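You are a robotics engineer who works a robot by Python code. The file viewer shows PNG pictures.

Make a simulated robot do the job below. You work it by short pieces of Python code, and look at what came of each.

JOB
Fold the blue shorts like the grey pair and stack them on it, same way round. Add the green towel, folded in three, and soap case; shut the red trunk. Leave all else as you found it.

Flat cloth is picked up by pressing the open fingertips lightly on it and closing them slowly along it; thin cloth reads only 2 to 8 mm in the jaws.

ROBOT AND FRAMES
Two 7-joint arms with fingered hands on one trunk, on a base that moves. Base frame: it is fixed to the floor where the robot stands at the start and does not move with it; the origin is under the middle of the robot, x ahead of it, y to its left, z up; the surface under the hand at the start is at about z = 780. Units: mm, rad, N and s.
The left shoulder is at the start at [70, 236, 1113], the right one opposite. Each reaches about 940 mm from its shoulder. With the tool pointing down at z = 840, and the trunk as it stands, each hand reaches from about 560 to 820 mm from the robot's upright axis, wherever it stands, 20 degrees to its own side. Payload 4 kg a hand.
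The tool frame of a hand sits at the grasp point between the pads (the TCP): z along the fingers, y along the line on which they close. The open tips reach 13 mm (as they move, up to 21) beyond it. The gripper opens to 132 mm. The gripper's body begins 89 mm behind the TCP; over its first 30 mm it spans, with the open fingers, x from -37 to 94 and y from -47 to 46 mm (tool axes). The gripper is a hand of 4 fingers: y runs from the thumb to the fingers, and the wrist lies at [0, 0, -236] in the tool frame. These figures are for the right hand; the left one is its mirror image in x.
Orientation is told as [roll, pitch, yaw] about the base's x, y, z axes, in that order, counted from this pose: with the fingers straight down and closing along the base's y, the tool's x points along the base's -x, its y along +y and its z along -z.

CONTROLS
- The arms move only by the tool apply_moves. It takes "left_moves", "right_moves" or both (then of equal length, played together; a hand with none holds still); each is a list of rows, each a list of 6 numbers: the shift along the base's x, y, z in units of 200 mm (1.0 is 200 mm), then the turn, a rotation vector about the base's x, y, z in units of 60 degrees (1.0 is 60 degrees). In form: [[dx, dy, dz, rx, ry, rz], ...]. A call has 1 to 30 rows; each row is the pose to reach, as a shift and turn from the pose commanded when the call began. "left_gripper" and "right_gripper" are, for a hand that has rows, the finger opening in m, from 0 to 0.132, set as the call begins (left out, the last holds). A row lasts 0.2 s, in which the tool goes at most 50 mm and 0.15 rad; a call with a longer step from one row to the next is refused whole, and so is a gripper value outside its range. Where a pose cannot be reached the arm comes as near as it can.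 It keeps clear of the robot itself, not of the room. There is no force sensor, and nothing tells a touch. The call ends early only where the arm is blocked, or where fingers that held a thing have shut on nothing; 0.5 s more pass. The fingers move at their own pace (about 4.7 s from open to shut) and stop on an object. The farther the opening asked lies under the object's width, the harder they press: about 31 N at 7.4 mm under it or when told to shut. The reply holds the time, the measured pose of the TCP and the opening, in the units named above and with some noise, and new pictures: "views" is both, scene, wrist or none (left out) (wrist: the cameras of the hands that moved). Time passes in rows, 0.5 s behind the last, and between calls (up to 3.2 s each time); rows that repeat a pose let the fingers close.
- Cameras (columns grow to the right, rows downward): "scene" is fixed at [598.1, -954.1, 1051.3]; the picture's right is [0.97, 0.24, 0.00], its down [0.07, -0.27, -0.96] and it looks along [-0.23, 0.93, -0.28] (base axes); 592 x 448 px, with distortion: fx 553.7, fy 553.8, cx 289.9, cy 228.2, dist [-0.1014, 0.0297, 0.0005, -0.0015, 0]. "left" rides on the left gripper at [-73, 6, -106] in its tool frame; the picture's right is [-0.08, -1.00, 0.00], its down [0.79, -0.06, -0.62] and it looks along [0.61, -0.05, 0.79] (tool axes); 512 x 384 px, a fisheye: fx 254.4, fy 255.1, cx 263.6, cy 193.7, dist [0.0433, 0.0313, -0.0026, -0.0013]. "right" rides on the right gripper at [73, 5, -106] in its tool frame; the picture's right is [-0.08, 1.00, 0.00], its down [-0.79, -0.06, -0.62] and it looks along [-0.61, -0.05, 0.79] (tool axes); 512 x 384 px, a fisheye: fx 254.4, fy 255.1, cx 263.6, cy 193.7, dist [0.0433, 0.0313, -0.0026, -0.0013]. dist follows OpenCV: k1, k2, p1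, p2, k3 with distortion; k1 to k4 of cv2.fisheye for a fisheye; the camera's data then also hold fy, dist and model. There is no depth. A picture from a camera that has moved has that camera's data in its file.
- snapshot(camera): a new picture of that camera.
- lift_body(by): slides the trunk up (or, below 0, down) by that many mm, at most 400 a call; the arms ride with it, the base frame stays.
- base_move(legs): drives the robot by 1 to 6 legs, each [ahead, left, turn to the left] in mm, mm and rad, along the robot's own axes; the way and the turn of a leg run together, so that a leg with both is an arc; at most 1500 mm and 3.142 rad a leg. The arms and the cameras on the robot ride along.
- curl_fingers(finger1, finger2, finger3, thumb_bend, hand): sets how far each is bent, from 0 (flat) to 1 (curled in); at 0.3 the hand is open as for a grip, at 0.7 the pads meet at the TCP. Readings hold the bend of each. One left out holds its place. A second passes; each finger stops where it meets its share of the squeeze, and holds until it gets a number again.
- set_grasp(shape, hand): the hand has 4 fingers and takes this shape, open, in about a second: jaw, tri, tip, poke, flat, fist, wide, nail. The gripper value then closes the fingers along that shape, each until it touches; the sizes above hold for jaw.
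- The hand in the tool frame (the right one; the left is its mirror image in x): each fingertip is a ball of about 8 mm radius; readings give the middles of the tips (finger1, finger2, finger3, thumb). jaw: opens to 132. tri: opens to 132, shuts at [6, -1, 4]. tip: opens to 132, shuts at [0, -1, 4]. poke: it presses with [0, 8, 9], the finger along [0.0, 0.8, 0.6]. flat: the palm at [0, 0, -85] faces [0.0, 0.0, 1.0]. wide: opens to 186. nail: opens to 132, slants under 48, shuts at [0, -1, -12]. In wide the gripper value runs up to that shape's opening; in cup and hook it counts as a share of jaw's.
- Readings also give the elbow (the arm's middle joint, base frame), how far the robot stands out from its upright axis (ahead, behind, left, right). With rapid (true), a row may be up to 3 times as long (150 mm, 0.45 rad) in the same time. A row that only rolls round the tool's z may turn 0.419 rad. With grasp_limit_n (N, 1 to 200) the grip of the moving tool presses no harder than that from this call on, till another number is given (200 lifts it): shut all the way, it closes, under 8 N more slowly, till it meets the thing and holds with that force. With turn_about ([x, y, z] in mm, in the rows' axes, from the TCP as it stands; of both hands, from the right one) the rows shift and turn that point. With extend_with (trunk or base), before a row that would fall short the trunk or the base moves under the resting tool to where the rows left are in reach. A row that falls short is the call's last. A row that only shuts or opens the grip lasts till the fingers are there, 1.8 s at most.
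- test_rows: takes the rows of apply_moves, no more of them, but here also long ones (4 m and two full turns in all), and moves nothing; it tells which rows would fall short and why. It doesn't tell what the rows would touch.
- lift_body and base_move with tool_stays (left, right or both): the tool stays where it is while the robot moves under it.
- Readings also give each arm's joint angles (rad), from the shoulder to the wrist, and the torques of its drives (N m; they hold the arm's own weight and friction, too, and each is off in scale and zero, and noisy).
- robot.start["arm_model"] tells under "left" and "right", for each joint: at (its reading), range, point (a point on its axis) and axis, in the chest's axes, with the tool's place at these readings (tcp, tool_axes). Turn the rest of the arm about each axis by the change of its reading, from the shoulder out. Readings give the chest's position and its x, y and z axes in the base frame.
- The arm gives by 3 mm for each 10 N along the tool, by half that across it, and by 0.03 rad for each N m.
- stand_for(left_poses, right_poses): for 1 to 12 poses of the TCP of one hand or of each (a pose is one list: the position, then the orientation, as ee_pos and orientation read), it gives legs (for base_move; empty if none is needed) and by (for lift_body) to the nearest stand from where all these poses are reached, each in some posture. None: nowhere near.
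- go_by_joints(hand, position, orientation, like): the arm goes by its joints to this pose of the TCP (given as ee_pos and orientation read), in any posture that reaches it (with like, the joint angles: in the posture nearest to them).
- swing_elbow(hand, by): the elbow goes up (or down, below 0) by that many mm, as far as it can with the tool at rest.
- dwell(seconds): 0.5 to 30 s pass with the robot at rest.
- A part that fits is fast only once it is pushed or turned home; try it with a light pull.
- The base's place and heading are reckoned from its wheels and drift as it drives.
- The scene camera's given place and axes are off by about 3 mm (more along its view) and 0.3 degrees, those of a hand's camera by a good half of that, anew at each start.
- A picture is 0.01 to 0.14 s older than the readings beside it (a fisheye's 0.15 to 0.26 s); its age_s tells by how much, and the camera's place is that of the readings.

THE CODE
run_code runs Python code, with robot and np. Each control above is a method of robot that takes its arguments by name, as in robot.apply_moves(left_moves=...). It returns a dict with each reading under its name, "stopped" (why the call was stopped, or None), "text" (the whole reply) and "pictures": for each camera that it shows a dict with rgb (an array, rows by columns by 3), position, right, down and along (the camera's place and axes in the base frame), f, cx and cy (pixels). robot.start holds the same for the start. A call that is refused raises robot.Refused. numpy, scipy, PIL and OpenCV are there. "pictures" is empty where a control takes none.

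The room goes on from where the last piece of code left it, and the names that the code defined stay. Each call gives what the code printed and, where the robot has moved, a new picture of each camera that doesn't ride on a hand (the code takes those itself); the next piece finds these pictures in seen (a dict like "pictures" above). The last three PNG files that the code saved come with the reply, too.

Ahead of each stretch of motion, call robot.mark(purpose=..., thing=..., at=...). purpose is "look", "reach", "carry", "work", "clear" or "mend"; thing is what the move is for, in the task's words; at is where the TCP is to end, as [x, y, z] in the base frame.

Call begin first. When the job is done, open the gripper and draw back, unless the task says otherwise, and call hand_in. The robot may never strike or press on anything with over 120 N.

Request:
begin()

```text
The code runs in /workdir/runs/start0.
t: 0.0
left_ee_pos: [478.2, -65.8, 903.3]
left_orientation: [0.008, 0.007, 0.002]
left_grip_width: 132.0
left_shape: jaw
left_bend: [0.3, 0.3, 0.3, 0.3]
left_fingertips: [[-23.2, 74.2, 5.3], [-0.5, 73.8, 5.7], [23.1, 74.8, 4.1], [0.8, -76.5, 4.8]]
left_joint angles: [2.084, -0.009, -1.883, 1.595, -1.248, 0.508, -1.536]
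left_joint torques: [19.23, 5.11, 8.09, -5.58, -0.53, -0.17, 0.0]
left_elbow: [376.9, 202.9, 1274.1]
right_ee_pos: [346.0, -413.2, 945.0]
right_orientation: [-0.005, 0.003, -0.005]
right_grip_width: 132.0
right_shape: jaw
right_bend: [0.3, 0.3, 0.3, 0.3]
right_fingertips: [[22.6, 74.2, 4.9], [-0.1, 74.2, 4.4], [-23.1, 73.8, 5.1], [0.3, -74.7, 3.1]]
right_joint angles: [0.117, 2.182, 0.019, 2.309, -1.237, 0.532, 0.803]
right_joint torques: [6.12, 11.51, 5.06, -4.69, -0.09, 0.16, -0.12]
right_elbow: [78.0, -520.0, 1314.8]
trunk travel left (down, up): [-592.0, 348.0]
robot x, y, heading: [-0.5, 1.9, 0.001]
stands out: [580.0, 290.0, 300.0, 610.0]
chest position: [3.0, -1.8, 1112.6]
chest axes: [[1.0, 0.0, -0.0028], [0.0, 1.0, 0.0018], [0.0028, -0.0018, 1.0]]
at 0 s; pictures: scene
```

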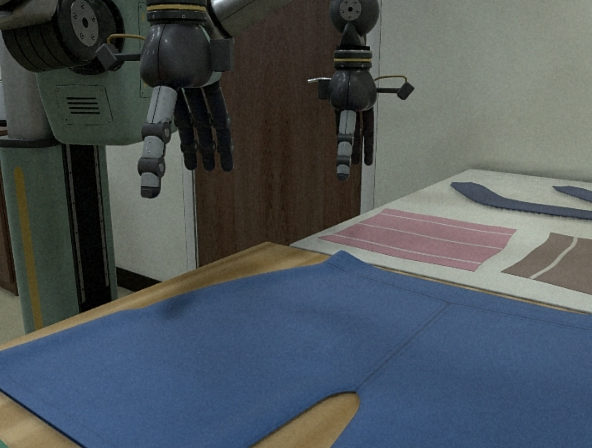

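```python
from PIL import Image
import json
print(robot.start.keys())
for c in ['scene','left','right']:
    r=robot.snapshot(camera=c)
    p=r['pictures'][c]
    print({k:v for k,v in p.items() if k!='rgb'})
    Image.fromarray(p['rgb']).resize((p['rgb'].shape[1]*2,p['rgb'].shape[0]*2),Image.LANCZOS).save(f'{c}.png')
print(robot.start['arm_model'])
```

```text
dict_keys(['stopped', 'text', 't', 'left_ee_pos', 'left_orientation', 'left_grip_width', 'left_shape', 'left_bend', 'left_fingertips', 'left_joint angles', 'left_joint torques', 'left_elbow', 'right_ee_pos', 'right_orientation', 'right_grip_width', 'right_shape', 'right_bend', 'right_fingertips', 'right_joint angles', 'right_joint torques', 'right_elbow', 'trunk travel left (down, up)', 'robot x, y, heading', 'stands out', 'chest position', 'chest axes', 'pictures', 'arm_model'])
{'position': array([ 598.1, -954.1, 1051.3]), 'right': array([0.9708, 0.2397, 0.    ]), 'down': array([ 0.0668, -0.2706, -0.9604]), 'along': array([-0.2302,  0.9324, -0.2787]), 'f': 553.7, 'cx': 289.9, 'cy': 228.2, 'fy': 553.8, 'dist': array([-0.1014,  0.0297,  0.0005, -0.0015,  0.    ]), 'model': 'radial', 'age_s': 0.031}
{'position': array([ 551.6,  -61.4, 1008.8]), 'right': array([ 0.0779, -0.9969, -0.007 ]), 'down': array([-0.7808, -0.0653,  0.6214]), 'along': array([-0.6199, -0.0429, -0.7835]), 'f': 254.4, 'cx': 263.6, 'cy': 193.7, 'fy': 255.1, 'dist': array([ 0.0433,  0.0313, -0.0026, -0.0013]), 'model': 'fisheye', 'age_s': 0.208}
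{'position': array([ 273.4, -407.1, 1051.5]), 'right': array([ 0.0825,  0.9966, -0.0061]), 'down': array([ 0.7868, -0.0613,  0.6142]), 'along': array([ 0.6117, -0.0555, -0.7892]), 'f': 254.4, 'cx': 263.6, 'cy': 193.7, 'fy': 255.1, 'dist': array([ 0.0433,  0.0313, -0.0026, -0.0013]), 'model': 'fisheye', 'age_s': 0.191}
{'left': {'at': [2.08305, -0.00873, -1.88321, 1.59575, -1.24721, 0.50841, -1.53624], 'range': [[-1.15192, 2.96706], [-0.40143, 2.56563], [-2.56563, 2.56563], [0.03491, 2.51327], [-1.46608, 1.46608], [-2.00713, 2.00713], [-3.00197, 3.00197]], 'point': [[66.9, 164.3, 0.2], [66.9, 237.5, 0.0], [157.6, 236.7, 51.4], [373.8, 204.9, 162.6], [435.5, -62.6, 98.9], [473.6, -63.6, 30.3], [473.5, -63.4, -24.7]], 'axis': [[0.0, -1.0, 0.0018], [-0.4925, 0.0016, 0.8703], [-0.8703, 0.0078, -0.4925], [0.471, 0.3058, -0.8274], [-0.8736, 0.0316, -0.4856], [0.0338, 0.9994, 0.0043], [0.0011, -0.0043, 1.0]], 'slides': [False, False, False, False, False, False, False], 'tcp': [473.3, -62.6, -206.1], 'tool_axes': [[-1.0, -0.0009, 0.0011], [-0.0008, 1.0, 0.0043], [-0.0011, 0.0043, -1.0]]}, 'right': {'at': [0.11764, 2.18236, 0.0185, 2.30907, -1.23796, 0.5325, 0.80233], 'range': [[-1.15192, 2.96706], [-0.40143, 2.56563], [-2.56563, 2.56563], [0.03491, 2.51327], [-1.46608, 1.46608], [-2.00713, 2.00713], [-3.00197, 3.00197]], 'point': [[66.9, -160.2, 0.8], [66.9, -233.5, 0.9], [59.7, -318.7, 60.4], [74.1, -517.2, 203.6], [311.7, -379.5, 140.0], [340.4, -407.9, 72.6], [340.4, -408.3, 17.6]], 'axis': [[0.0, -1.0, 0.0018], [-0.9928, -0.0002, -0.12], [-0.0689, -0.8178, 0.5714], [-0.1166, 0.5755, 0.8095], [0.6158, -0.5976, 0.5135], [0.6984, 0.7157, -0.0046], [0.0016, -0.008, -1.0]], 'slides': [False, False, False, False, False, False, False], 'tcp': [340.7, -409.8, -163.7], 'tool_axes': [[-1.0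, 0.0047, -0.0016], [0.0047, 1.0, -0.008], [0.0016, -0.008, -1.0]]}}
at 0 s; pictures: scene.png, left.png, right.png
```

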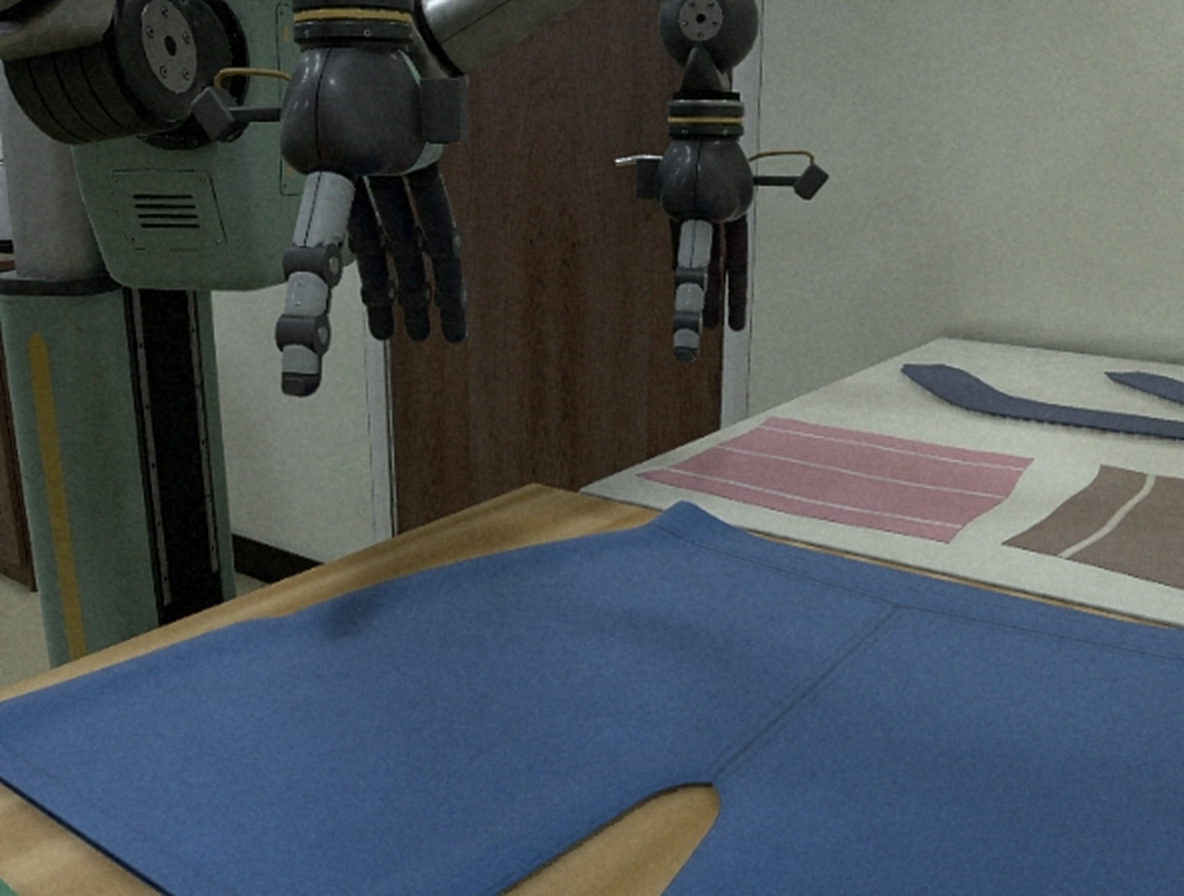

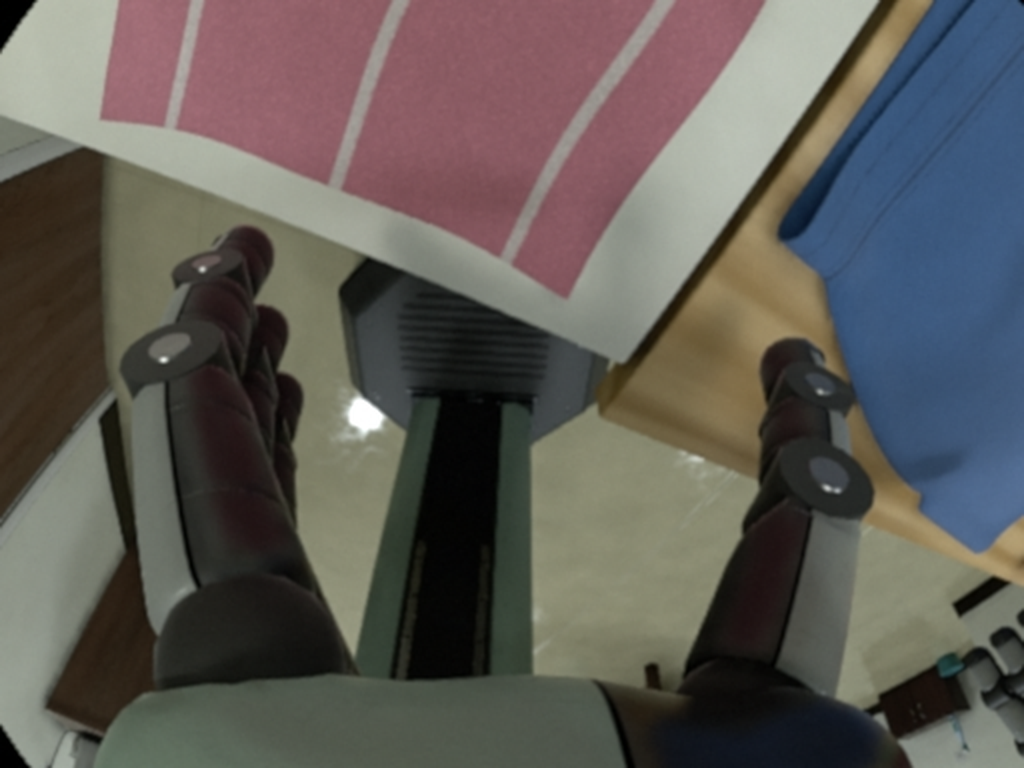

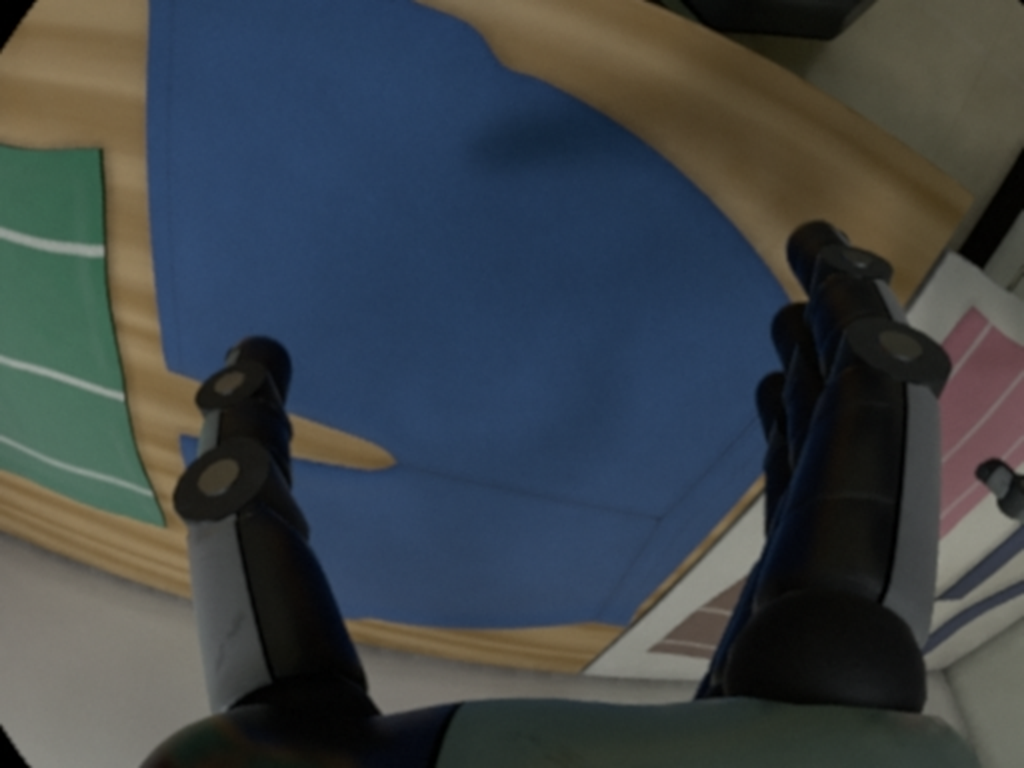

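```python
import cv2
from scipy.spatial.transform import Rotation as Rot
def proj(p,P):
    P=np.asarray(P,float); sh=P.shape[:-1]; P=P.reshape(-1,3)-p['position']
    x=P@p['right'];y=P@p['down'];z=P@p['along']
    d=p['dist']
    if p['model']=='fisheye':
        r=np.hypot(x,y); th=np.arctan2(r,z)
        td=th*(1+d[0]*th**2+d[1]*th**4+d[2]*th**6+d[3]*th**8)
        s=td/np.maximum(r,1e-9); u=x*s;v=y*s; ok=th<1.5
    else:
        ok=z>1; z=np.where(ok,z,1); a=x/z;b=y/z;r2=a*a+b*b
        k=1+d[0]*r2+d[1]*r2**2+d[4]*r2**3
        u=a*k+2*d[2]*a*b+d[3]*(r2+2*a*a); v=b*k+d[2]*(r2+2*b*b)+2*d[3]*a*b; ok&=r2<0.8
    uv=np.stack([u*p['f']+p['cx'],v*p['fy']+p['cy']],-1); uv[~ok]=-1e4
    return uv.reshape(*sh,2)
def ray(p,u,v):
    K=np.array([[p['f'],0,p['cx']],[0,p['fy'],p['cy']],[0,0,1]])
    d=p['dist']
    if p['model']=='fisheye':
        a=(u-p['cx'])/p['f'];b=(v-p['cy'])/p['fy'];td=np.hypot(a,b);th=td
        for i in range(30):
            th=th-(th*(1+d[0]*th**2+d[1]*th**4+d[2]*th**6+d[3]*th**8)-td)/(1+3*d[0]*th**2+5*d[1]*th**4+7*d[2]*th**6+9*d[3]*th**8)
        s=np.sin(th)/max(td,1e-9); c=np.array([a*s,b*s,np.cos(th)])
    else:
        q=cv2.undistortPoints(np.array([[[u,v]]],float),K,np.array(d))[0,0]; c=np.array([q[0],q[1],1.])
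    w=c[0]*p['right']+c[1]*p['down']+c[2]*p['along']; return w/np.linalg.norm(w)
def onz(p,u,v,z=780):
    w=ray(p,u,v); return p['position']+w*(z-p['position'][2])/w[2]
def tri(obs):
    A=np.zeros((3,3));b=np.zeros(3)
    for p,u,v in obs:
        w=ray(p,u,v);M=np.eye(3)-np.outer(w,w);A+=M;b+=M@p['position']
    X=np.linalg.solve(A,b)
    return X,[np.round(np.linalg.norm(proj(p,X)-[u,v]),1) for p,u,v in obs]
def ortho(p,x0,x1,y0,y1,z=780,s=1.0,grid=100,name=None,gain=1.0):
    xs=np.arange(x1,x0,-s);ys=np.arange(y1,y0,-s)
    X,Y=np.meshgrid(xs,ys,indexing='ij')
    uv=proj(p,np.stack([X,Y,np.full_like(X,z)],-1)).astype(np.float32)
    im=cv2.remap(p['rgb'],uv[...,0],uv[...,1],cv2.INTER_CUBIC)
    im=np.clip(im*float(gain),0,255).astype(np.uint8)
    if grid:
        ov=im.copy()
        for x in range(int(np.ceil(x0/grid))*grid,int(x1),grid):
            r=int((x1-x)/s);cv2.line(ov,(0,r),(im.shape[1],r),(255,255,0),1);cv2.putText(im,str(x),(2,r-2),0,0.45,(255,255,255),1);cv2.putText(ov,str(x),(2,r-2),0,0.45,(255,255,255),1)
        for y in range(int(np.ceil(y0/grid))*grid,int(y1),grid):
            c=int((y1-y)/s);cv2.line(ov,(c,0),(c,im.shape[0]),(255,255,0),1);cv2.putText(im,str(y),(c+2,12),0,0.45,(255,255,255),1);cv2.putText(ov,str(y),(c+2,12),0,0.45,(255,255,255),1)
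        im=cv2.addWeighted(im,0.65,ov,0.35,0)
    if name: Image.fromarray(im).save(name)
    return im
def snap(c): return robot.snapshot(camera=c)['pictures'][c]
def show(p,name,k=2,gain=1.0,crop=None):
    im=p['rgb']
    if crop: im=im[crop[1]:crop[3],crop[0]:crop[2]]
    im=np.clip(im*float(gain),0,255).astype(np.uint8)
    Image.fromarray(im).resize((int(im.shape[1]*k),int(im.shape[0]*k)),Image.LANCZOS).save(name)
S0=snap('scene');L0=snap('left');R0=snap('right')
ortho(S0,0,1100,-1100,400,s=1.4,name='a.png');ortho(R0,0,1100,-1100,400,s=1.4,name='b.png',gain=1.4);ortho(L0,0,1100,-1100,400,s=1.4,name='c.png')
```

```text
at 0 s; pictures: a.png, b.png, c.png
```

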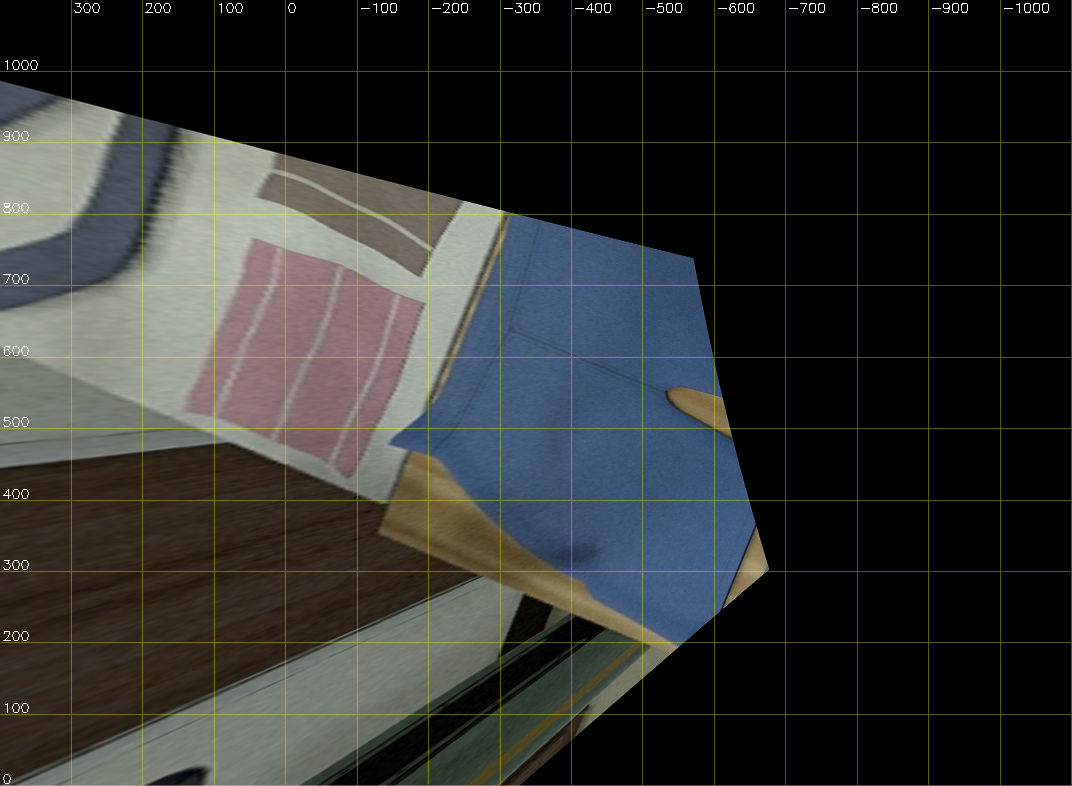

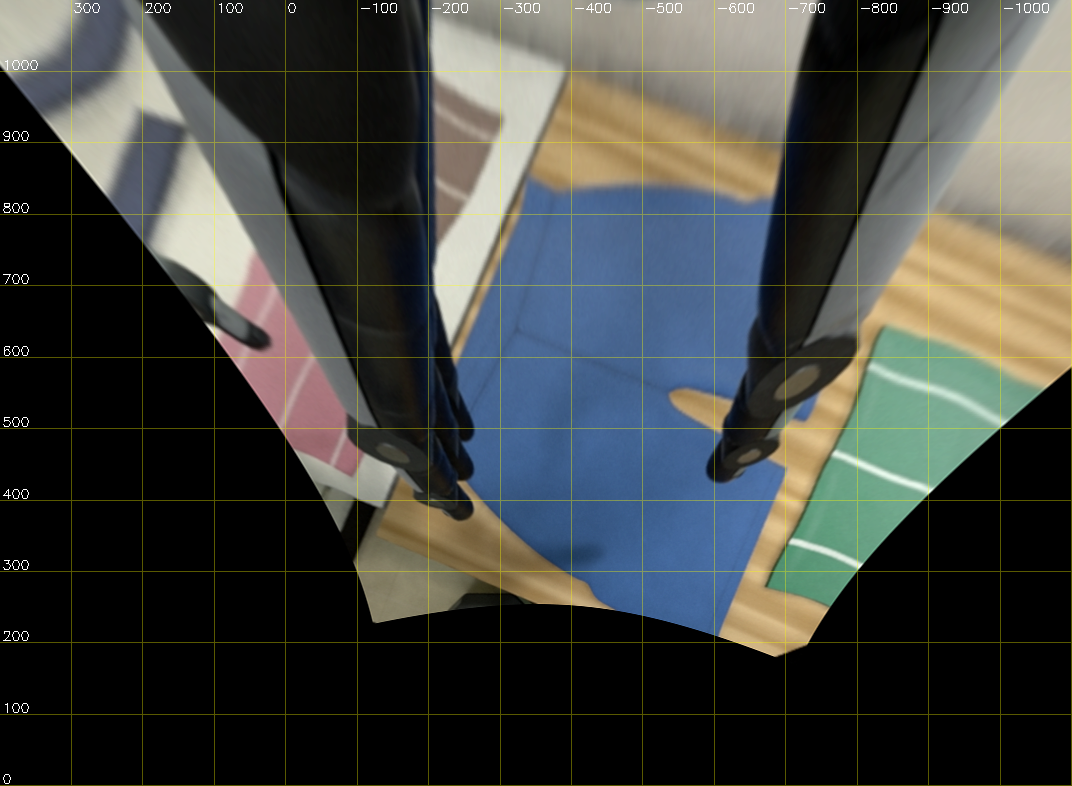

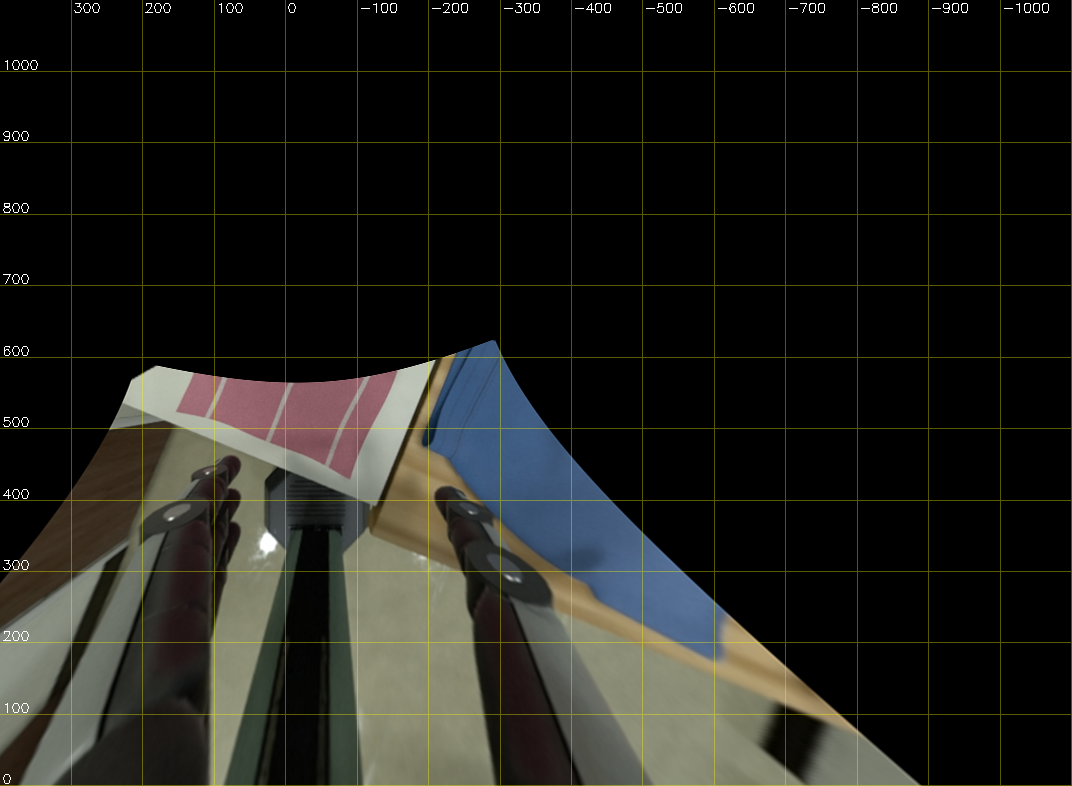

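```python
from scipy.spatial.transform import Slerp
RD=np.diag([-1.,1,-1])
def Rof(o): return Rot.from_euler('xyz',o).as_matrix()@RD
def Oof(R): return Rot.from_matrix(R@RD).as_euler('xyz')
def Rz(d): return Rot.from_euler('z',d,degrees=True).as_matrix()
def Ry(d): return Rot.from_euler('y',d,degrees=True).as_matrix()
def Rx(d): return Rot.from_euler('x',d,degrees=True).as_matrix()
cmd={}
last=robot.start
def sync(r,hands=('left','right')):
    global last
    last=r
    for h in hands: cmd[h]=(np.array(r[h+'_ee_pos'],float),Rof(r[h+'_orientation']))
sync(robot.start)
def torows(h,poses):
    p0,R0_=cmd[h]
    return [list((np.array(p)-p0)/200)+list(Rot.from_matrix(R@R0_.T).as_rotvec()/(np.pi/3)) for p,R in poses]
def seg(a,b,step=40,astep=0.13,n=None):
    ang=Rot.from_matrix(b[1]@a[1].T).as_rotvec()
    if n is None: n=max(1,int(np.ceil(max(np.linalg.norm(np.array(b[0])-a[0])/step,np.linalg.norm(ang)/astep))))
    return [(np.array(a[0])+(np.array(b[0])-a[0])*t,Rot.from_rotvec(ang*t).as_matrix()@a[1]) for t in np.arange(1,n+1)/n]
def path(h,wps,step=40,astep=0.13):
    out=[];a=cmd[h]
    for w in wps:
        b=(np.array(w[0],float),w[1]); out+=seg(a,b,w[2] if len(w)>2 else step,astep); a=b
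    return out
def brief(r):
    print('t',r['t'],'stopped',r['stopped'],'base',r['robot x, y, heading'],'chest z',r['chest position'][2])
    for h in ('left','right'):
        print(' ',h,r[h+'_ee_pos'],np.round(np.degrees(r[h+'_orientation']),1),'w',r[h+'_grip_width'],'q',np.round(r[h+'_joint angles'],2),'elb',np.round(r[h+'_elbow']))
def run(left=None,right=None,lg=None,rg=None,quiet=False,**kw):
    global last
    n=max(len(left or []),len(right or []))
    if left: left=left+[left[-1]]*(n-len(left))
    if right: right=right+[right[-1]]*(n-len(right))
    for i in range(0,n,30):
        a=dict(kw)
        if left:
            a['left_moves']=torows('left',left[i:i+30])
            if lg is not None: a['left_gripper']=lg/1000
        if right:
            a['right_moves']=torows('right',right[i:i+30])
            if rg is not None: a['right_gripper']=rg/1000
        r=robot.apply_moves(**a); last=r
        if left: cmd['left']=left[i:i+30][-1]
        if right: cmd['right']=right[i:i+30][-1]
        if r['stopped']:
            print('STOPPED',r['text'][:900]); sync(r,[h for h,m in (('left',left),('right',right)) if m]); break
    if not quiet: brief(r)
    return r
def test(left=None,right=None):
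    a={}
    if left: a['left_moves']=torows('left',left)
    if right: a['right_moves']=torows('right',right)
    r=robot.test_rows(**a); print(r['text']); return r
Rl=Rz(-75)@Ry(-22)@RD
P=path('right',[([330,-560,1230],Rl)])
test(right=P)
```

```text
right hand would fall short: row 9, 10, 11 (row 9: joint 2, 5 at its end (1 is at the shoulder); short by 29.0 mm and 0.122 rad; another posture of the arm reaches the last pose; with extend_with the robot looks for a place from which the rows are in reach)
right fingertips at the last pose, as now bent (base frame): [[395.0, -521.0, 1218.0], [401.0, -542.0, 1226.0], [406.0, -562.0, 1235.0], [257.0, -580.0, 1227.0]]
at 0 s; pictures: scene
```

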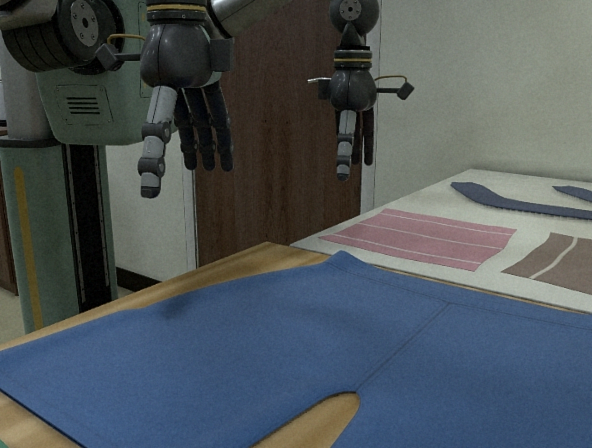

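```python
AM=robot.start['arm_model']
def rotm(ax,t):
    x,y,z=ax;c=np.cos(t);s=np.sin(t);C=1-c
    return np.array([[c+x*x*C,x*y*C-z*s,x*z*C+y*s],[y*x*C+z*s,c+y*y*C,y*z*C-x*s],[z*x*C-y*s,z*y*C+x*s,c+z*z*C]])
MD={}
for h in AM:
    m=AM[h]; ax=np.array(m['axis']);ax/=np.linalg.norm(ax,axis=1)[:,None]
    MD[h]=dict(at=np.array(m['at']),pt=np.array(m['point']),ax=ax,rg=np.array(m['range']),tcp=np.array(m['tcp']),T=np.array(m['tool_axes']).T)
def fk(h,q):
    m=MD[h];R=np.eye(3);t=np.zeros(3);pts=[];axs=[]
    for i in range(7):
        pts.append(R@m['pt'][i]+t);axs.append(R@m['ax'][i])
        Ri=rotm(m['ax'][i],q[i]-m['at'][i]);ti=m['pt'][i]-Ri@m['pt'][i]
        t=R@ti+t;R=R@Ri
    return R@m['tcp']+t,R@m['T'],np.array(pts),np.array(axs)
def chest(r=None):
    r=r or last
    return np.array(r['chest position']),np.array(r['chest axes']).T
def ik(h,p,R,q0,ch=None,it=60,null=0.05):
    c,C=ch or chest(); p=C.T@(np.array(p)-c);R=C.T@R
    q=np.array(q0,float);rg=MD[h]['rg'];mid=rg.mean(1);hw=(rg[:,1]-rg[:,0])/2
    for k in range(it):
        tp,tR,pts,axs=fk(h,q)
        e=np.r_[(p-tp)/300,Rot.from_matrix(R@tR.T).as_rotvec()]
        J=np.vstack([np.cross(axs,tp-pts).T/300,axs.T])
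        u=(q-mid)/hw
        W=np.diag(np.clip(1-np.abs(u)**8,0.02,1))
        Ji=W@J.T@np.linalg.inv(J@W@J.T+1e-4*np.eye(6))
        dq=Ji@e+(np.eye(7)-Ji@J)@(-null*u**5*(k<it-8))
        dq*=min(1,0.3/max(np.abs(dq).max(),1e-9))
        q=np.clip(q+dq,rg[:,0]+.02,rg[:,1]-.02)
    tp,tR,pts,axs=fk(h,q)
    return q,np.linalg.norm(p-tp),np.linalg.norm(Rot.from_matrix(R@tR.T).as_rotvec()),pts@C.T+c
for h in ('left','right'):
    tp,tR,pts,_=fk(h,last[h+'_joint angles']);c,C=chest();print(C@tp+c,last[h+'_ee_pos'],np.round(pts@C.T+c))
for tgt,R in [([330,-620,1130],Rz(-75)@Ry(-22)@RD),([380,-650,1150],Rz(-70)@Ry(-25)@RD),([300,-700,1170],Rz(-80)@Ry(-25)@RD)]:
    test(right=path('right',[(tgt,R)]))
```

```text
[476.17352413 -64.02373472 905.57989175] [478.2, -65.8, 903.3] [[  70.  162. 1113.]
 [  70.  236. 1113.]
 [ 161.  235. 1164.]
 [ 377.  203. 1275.]
 [ 439.  -65. 1211.]
 [ 477.  -66. 1142.]
 [ 477.  -65. 1087.]]
[ 343.55551834 -411.06288355  947.09897618] [346.0, -413.2, 945.0] [[  70. -162. 1113.]
 [  70. -235. 1113.]
 [  63. -321. 1172.]
 [  78. -519. 1315.]
 [ 315. -382. 1251.]
 [ 344. -410. 1183.]
 [ 344. -410. 1128.]]
every row is in reach
right fingertips at the last pose, as now bent (base frame): [[395.0, -581.0, 1118.0], [401.0, -602.0, 1126.0], [406.0, -622.0, 1135.0], [257.0, -640.0, 1127.0]]
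every row is in reach
right fingertips at the last pose, as now bent (base frame): [[442.0, -606.0, 1137.0], [449.0, -626.0, 1147.0], [456.0, -645.0, 1156.0], [309.0, -676.0, 1148.0]]
every row is in reach
right fingertips at the last pose, as now bent (base frame): [[368.0, -668.0, 1157.0], [372.0, -688.0, 1167.0], [376.0, -709.0, 1176.0], [225.0, -714.0, 1168.0]]
at 0 s; pictures: scene
```

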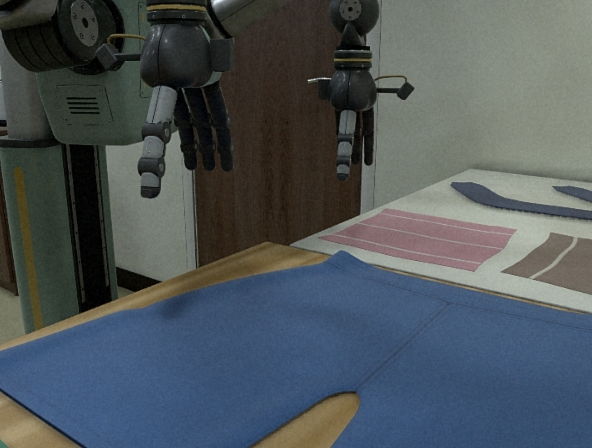

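```python
tgt=[330,-660,1160]
P=path('right',[(tgt,Rz(-95)@Ry(-22)@RD)])
t=test(right=P)
if 'every row' in t['text']:
    robot.mark(purpose='look',thing='red trunk',at=tgt)
    r=run(right=P)
    R1=snap('right');show(R1,'a.png',gain=1.2)
```

```text
right hand would fall short: row 13 (row 13: joint 2, 5 at its end (1 is at the shoulder); short by 17.0 mm and 0.087 rad; another posture of the arm reaches the last pose; with extend_with the robot looks for a place from which the rows are in reach)
right fingertips at the last pose, as now bent (base frame): [[404.0, -646.0, 1148.0], [402.0, -667.0, 1156.0], [401.0, -689.0, 1165.0], [254.0, -654.0, 1157.0]]
at 0 s; pictures: scene
```

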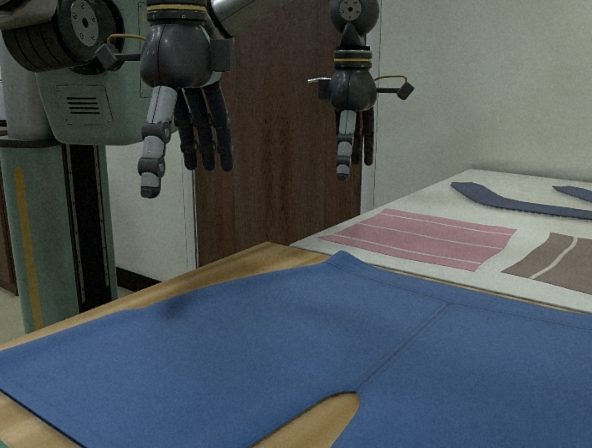

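```python
tgt=[340,-680,1130]
P=path('right',[(tgt,Rz(-90)@Ry(-24)@RD)])
t=test(right=P)
if 'every row' in t['text']:
    robot.mark(purpose='look',thing='red trunk',at=tgt)
    r=run(right=P)
    R1=snap('right');show(R1,'a.png',gain=1.2)
```

```text
every row is in reach
right fingertips at the last pose, as now bent (base frame): [[413.0, -660.0, 1117.0], [413.0, -681.0, 1127.0], [413.0, -702.0, 1136.0], [264.0, -681.0, 1127.0]]
t 3.9 stopped None base [-0.5, 1.9, 0.001] chest z 1112.4
  left [478.0, -66.0, 903.6] [0.5 0.4 0.1] w 132.0 q [ 2.08 -0.01 -1.88  1.6  -1.25  0.51 -1.54] elb [ 377.  202. 1275.]
  right [338.8, -679.8, 1131.2] [ -0.1 -24.  -89.8] w 132.0 q [ 0.13  2.5  -0.26  1.61 -1.43  0.5   1.5 ] elb [  65. -449. 1388.]
at 4 s; pictures: scene, a.png
```

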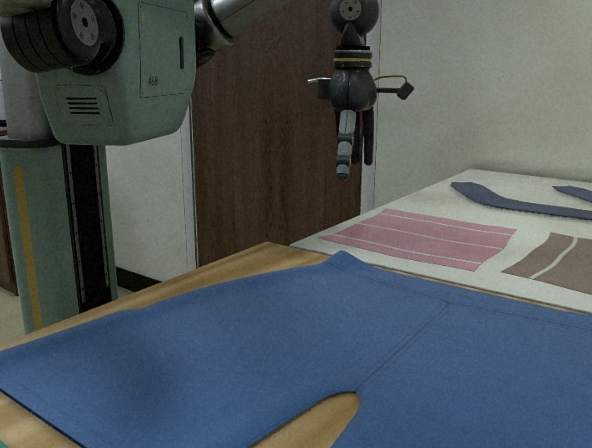

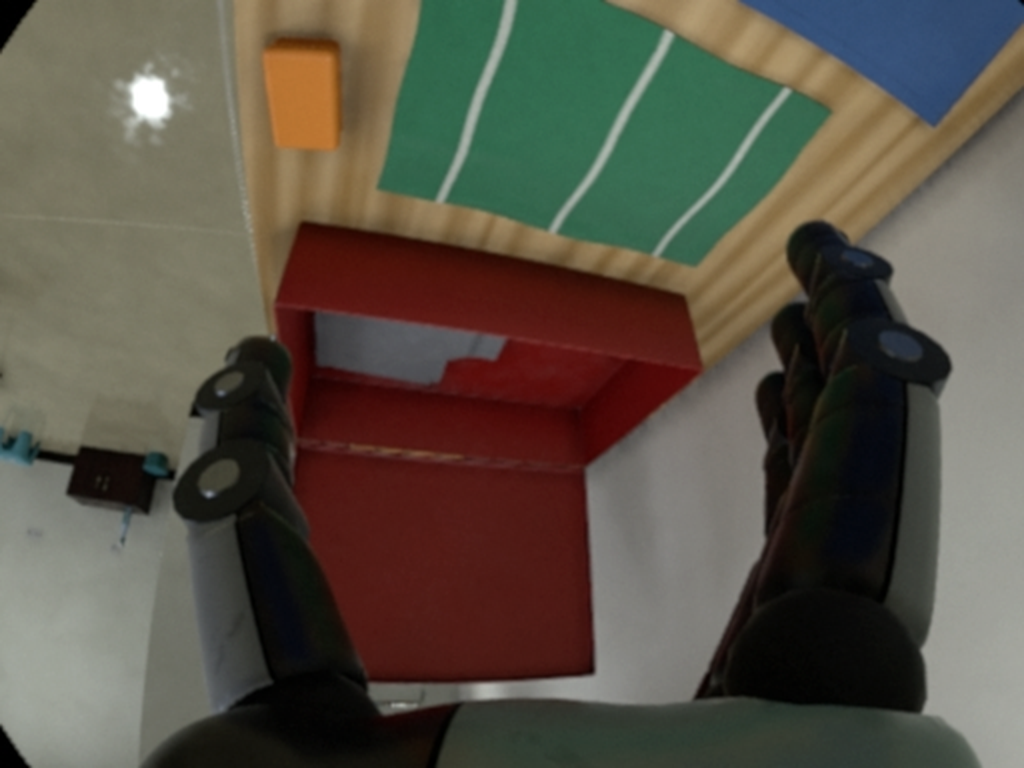

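```python
TH=-22.6
RT=Rz(TH)
def B(a,b,z=780): return RT@np.array([a,b,z],float)
def Tb(P): return np.round(RT.T@np.array(P,float),1)
def orthoT(p,a0,a1,b0,b1,z=780,s=1.0,grid=100,name=None,gain=1.0):
    q=dict(p)
    for k in ('position','right','down','along'): q[k]=RT.T@p[k]
    return ortho(q,a0,a1,b0,b1,z,s,grid,name,gain)
orthoT(R1,200,1200,-1700,-300,s=1.2,name='a.png',gain=1.2)
orthoT(R0,200,1200,-1100,300,s=1.2,name='b.png',gain=1.4)
Image.fromarray(np.clip(R1['rgb'][100:350,120:370][::-1,::-1]*1.6,0,255).astype(np.uint8)).resize((1000,1000),Image.LANCZOS).save('c.png')
for n,(u,v) in dict(fl=(301,222),fr=(684,296)).items(): print(n,Tb(onz(R1,u/2,v/2)))
```

```text
fl [ 427.3 -828.7  780. ]
fr [ 923.8 -828.   780. ]
at 4 s; pictures: a.png, b.png, c.png
```

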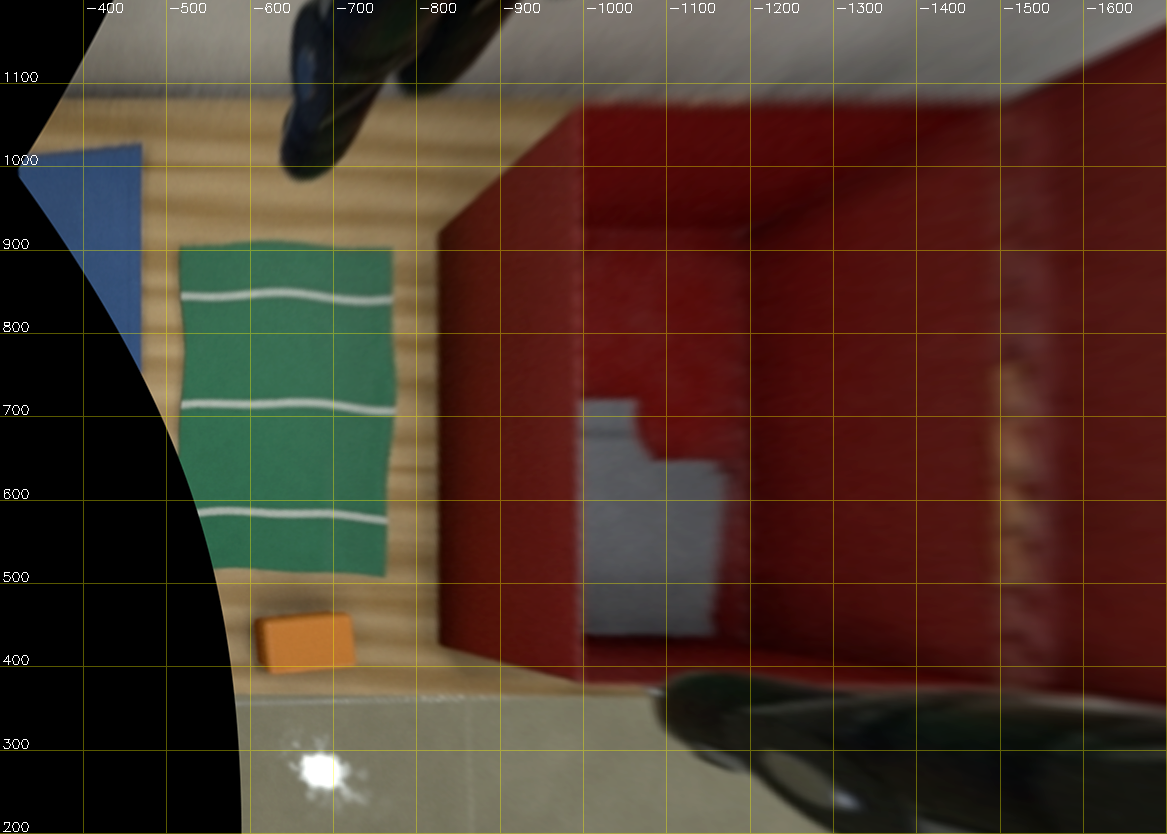

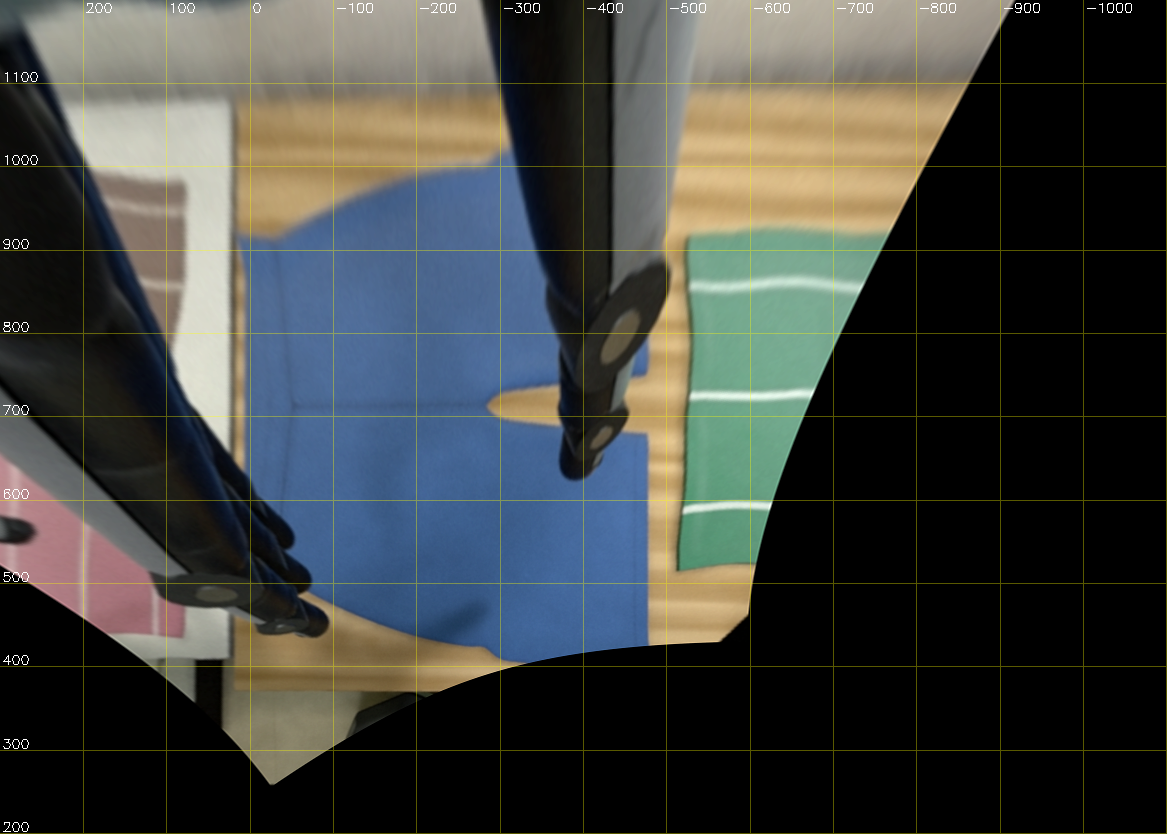

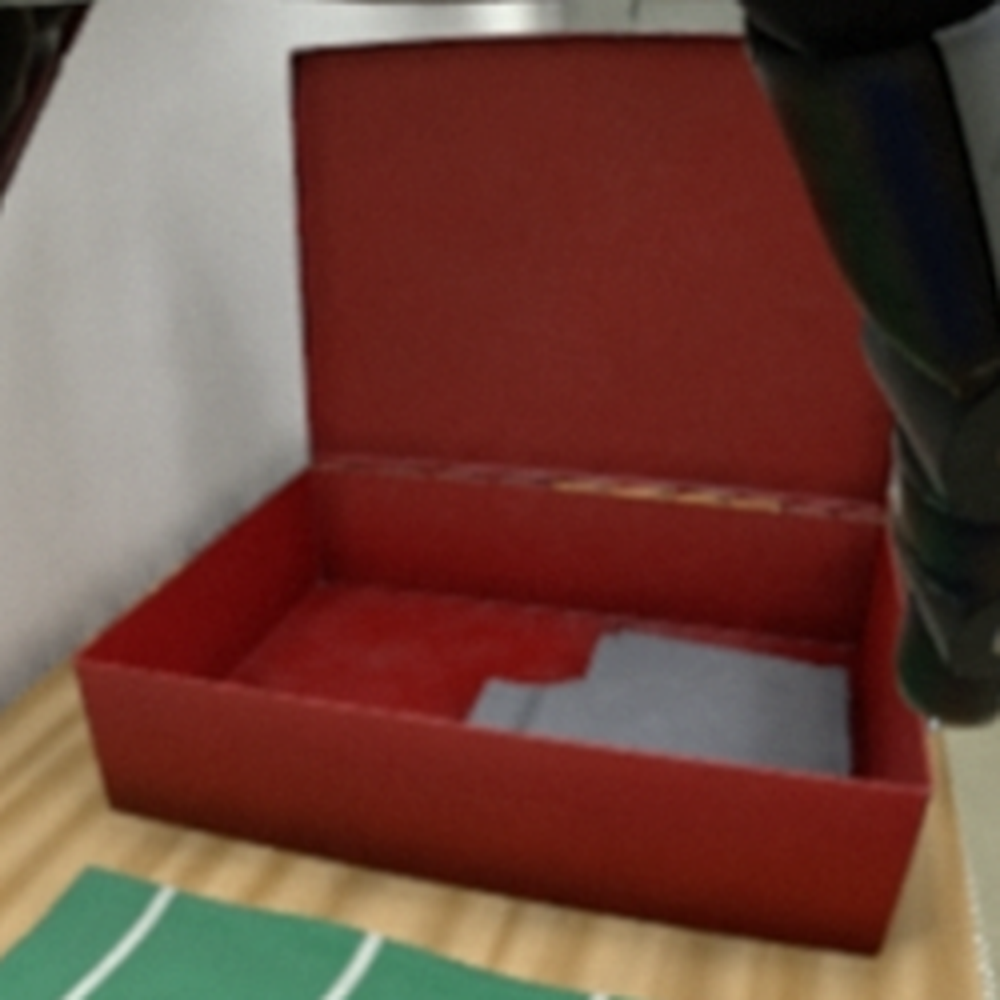

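```python
show(L0,'a.png',k=5,gain=1.5,crop=(150,110,330,240))
show(R0,'b.png',k=5,gain=2,crop=(300,0,512,170))
for z in (0,100,200,300):
    print(z,[np.round(onz(L0,u/2,v/2,z)[:2]) for u,v in [(340,290),(365,260),(355,390),(385,425),(535,440),(600,400),(605,360)]],[np.round(onz(R0,u/2,v/2,z)[:2]) for u,v in [(700,28),(830,38),(870,2)]])
# heights
print('crotch',tri([(S0,711/2,785/2),(R0,397/2,462/2)]))
print('seam T',tri([(S0,897/2,605/2),(R0,660/2,518/2)]))
print('table corner',tri([(S0,535/2,484/2),(R0,972/2,200/2),(L0,602/2,414/2)]))
print('waist corner',tri([(S0,686/2,502/2),(L0,780/2,237/2)]))
print('pink corner',tri([(S0,637/2,475/2),(L0,567/2,297/2),(R0,975/2,307/2)]))
print('stripe',tri([(R0,124/2,396/2),(R1,669/2,31/2)]))
print('stripe',tri([(R0,153/2,494/2),(R1,789/2,89/2)]))
print('corner',tri([(R0,165/2,526/2),(R1,831/2,111/2)]))
```

```text
0 [array([  2., 335.]), array([ 80., 267.]), array([-293.,  335.]), array([-411.,  265.]), array([-429., -153.]), array([-272., -308.]), array([-146., -299.])] [array([255., -83.]), array([256., 195.]), array([173., 281.])]
100 [array([ 57., 296.]), array([127., 235.]), array([-209.,  296.]), array([-316.,  233.]), array([-332., -143.]), array([-191., -284.]), array([ -77., -276.])] [array([ 257., -114.]), array([258., 138.]), array([183., 216.])]
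200 [array([111., 257.]), array([173., 202.]), array([-126.,  256.]), array([-220.,  200.]), array([-235., -134.]), array([-109., -259.]), array([  -8., -252.])] [array([ 259., -145.]), array([259.,  81.]), array([192., 150.])]
300 [array([166., 217.]), array([220., 170.]), array([-42., 217.]), array([-125.,  168.]), array([-138., -125.]), array([ -27., -235.]), array([  62., -229.])] [array([ 260., -176.]), array([261.,  23.]), array([202.,  85.])]
crotch (array([ 552.1117814 , -534.31244773,  779.74376093]), [np.float64(1.8), np.float64(1.0)])
seam T (array([ 637.01349721, -321.27007213,  782.26189525]), [np.float64(0.8), np.float64(0.6)])
table corner (array([ 353.88667558, -121.74829052,  776.78161724]), [np.float64(0.6), np.float64(1.0), np.float64(1.8)])
waist corner (array([ 485.16662693, -184.57094127,  793.0929599 ]), [np.float64(2.6), np.float64(4.0)])
pink corner (array([432.86959112, -89.48172444, 781.24399942]), [np.float64(0.8), np.float64(1.5), np.float64(0.5)])
stripe (array([ 457.24616233, -746.58712379,  793.44175718]), [np.float64(0.1), np.float64(0.1)])
stripe (array([ 576.47031572, -796.75530696,  792.0207819 ]), [np.float64(0.1), np.float64(0.1)])
corner (array([ 627.94367824, -816.8886974 ,  791.59294347]), [np.float64(0.2), np.float64(0.2)])
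at 4 s; pictures: a.png, b.png
```

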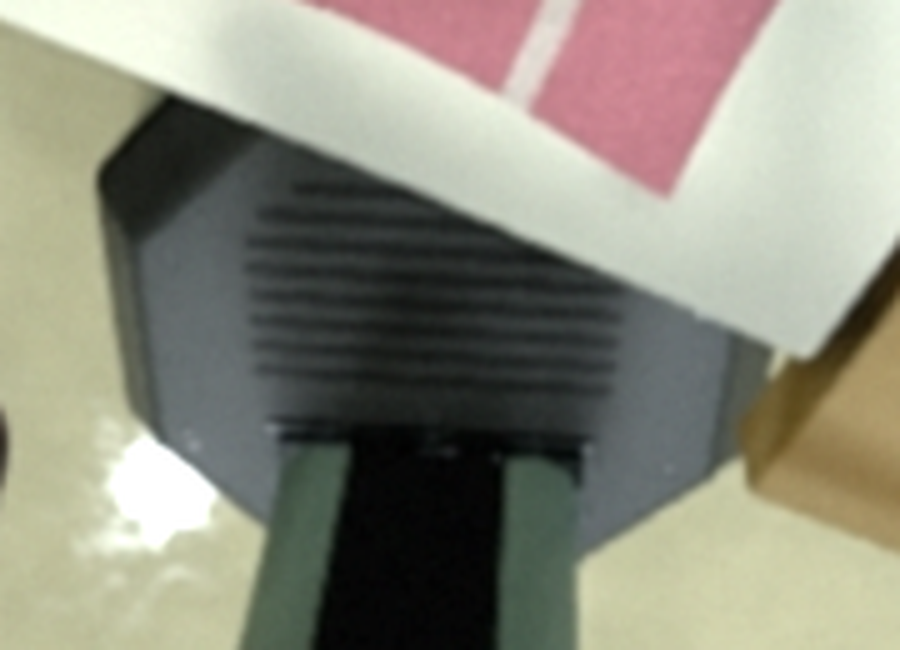

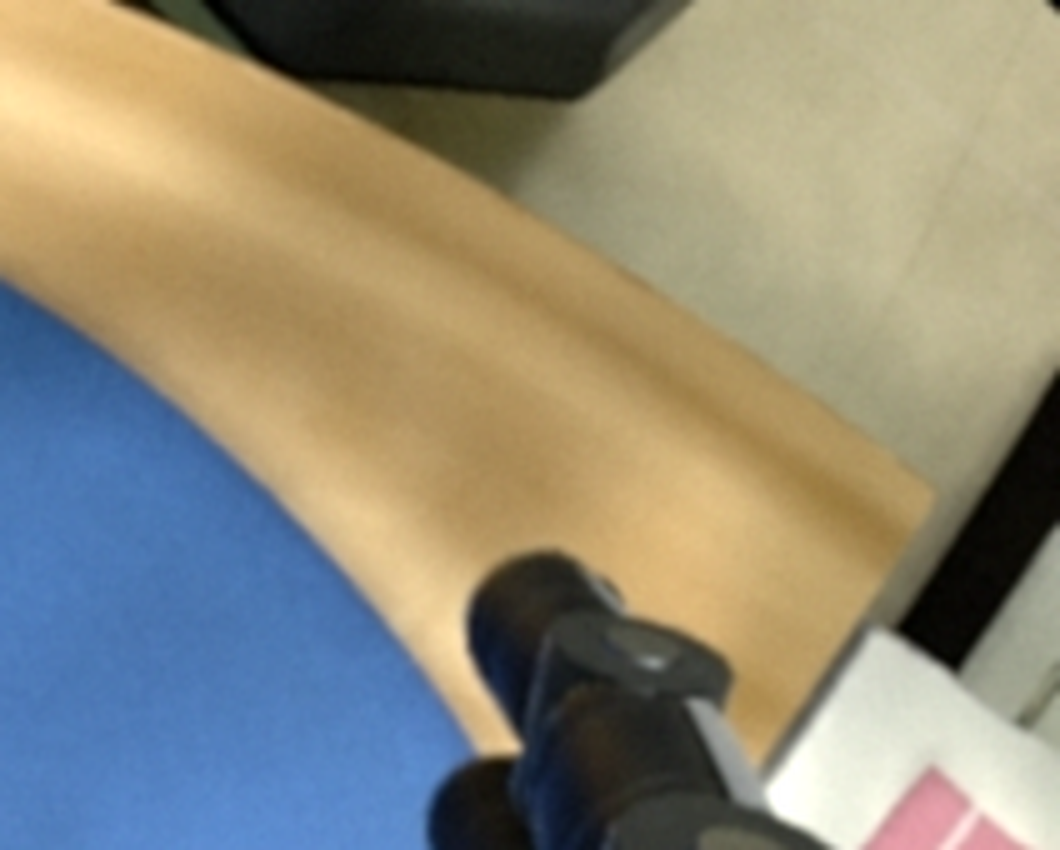

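```python
def leg_to(a,b,hd=TH):
    x,y,h=last['robot x, y, heading']
    d=Rz(-np.degrees(h))@(B(a,b,0)-[x,y,0]); w=np.radians(hd)-h
    if abs(w)>1e-3:
        M=np.array([[np.sin(w)/w,-(1-np.cos(w))/w],[(1-np.cos(w))/w,np.sin(w)/w]]);d=np.linalg.solve(M,d[:2])
    return [float(d[0]),float(d[1]),float(w)]
def briefT(r=None):
    r=r or last
    x,y,h=r['robot x, y, heading']
    print('baseT',Tb([x,y,0])[:2],round(np.degrees(h)-TH,2),'L',Tb(r['left_ee_pos']),'R',Tb(r['right_ee_pos']))
lg=leg_to(90,-245);print(lg)
robot.mark(purpose='reach',thing='blue shorts',at=list(B(568,-311,903)))
r=robot.base_move(legs=[lg]);sync(r);brief(r);briefT()
R2=snap('right');show(R2,'a.png',gain=1.4)
orthoT(R2,300,1100,-1400,-600,z=790,s=0.8,name='b.png',gain=1.5)
```

```text
[41.24953214226703, -261.37114676503757, -0.39544441095071853]
t 6.3 stopped None base [-13.1, -256.6, -0.405] chest z 1112.1
  left [400.5, -508.7, 903.2] [  0.6   0.5 -23.1] w 132.0 q [ 2.08 -0.01 -1.88  1.59 -1.25  0.51 -1.54] elb [ 413. -222. 1274.]
  right [31.5, -1019.0, 1129.7] [  -0.2  -23.9 -112.9] w 132.0 q [ 0.13  2.5  -0.26  1.61 -1.43  0.5   1.5 ] elb [-129. -698. 1388.]
baseT [  86.5 -241.9] -0.6 L [ 565.2 -315.7  903.2] R [ 420.7 -928.6 1129.7]
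at 6 s; pictures: scene, a.png, b.png
```

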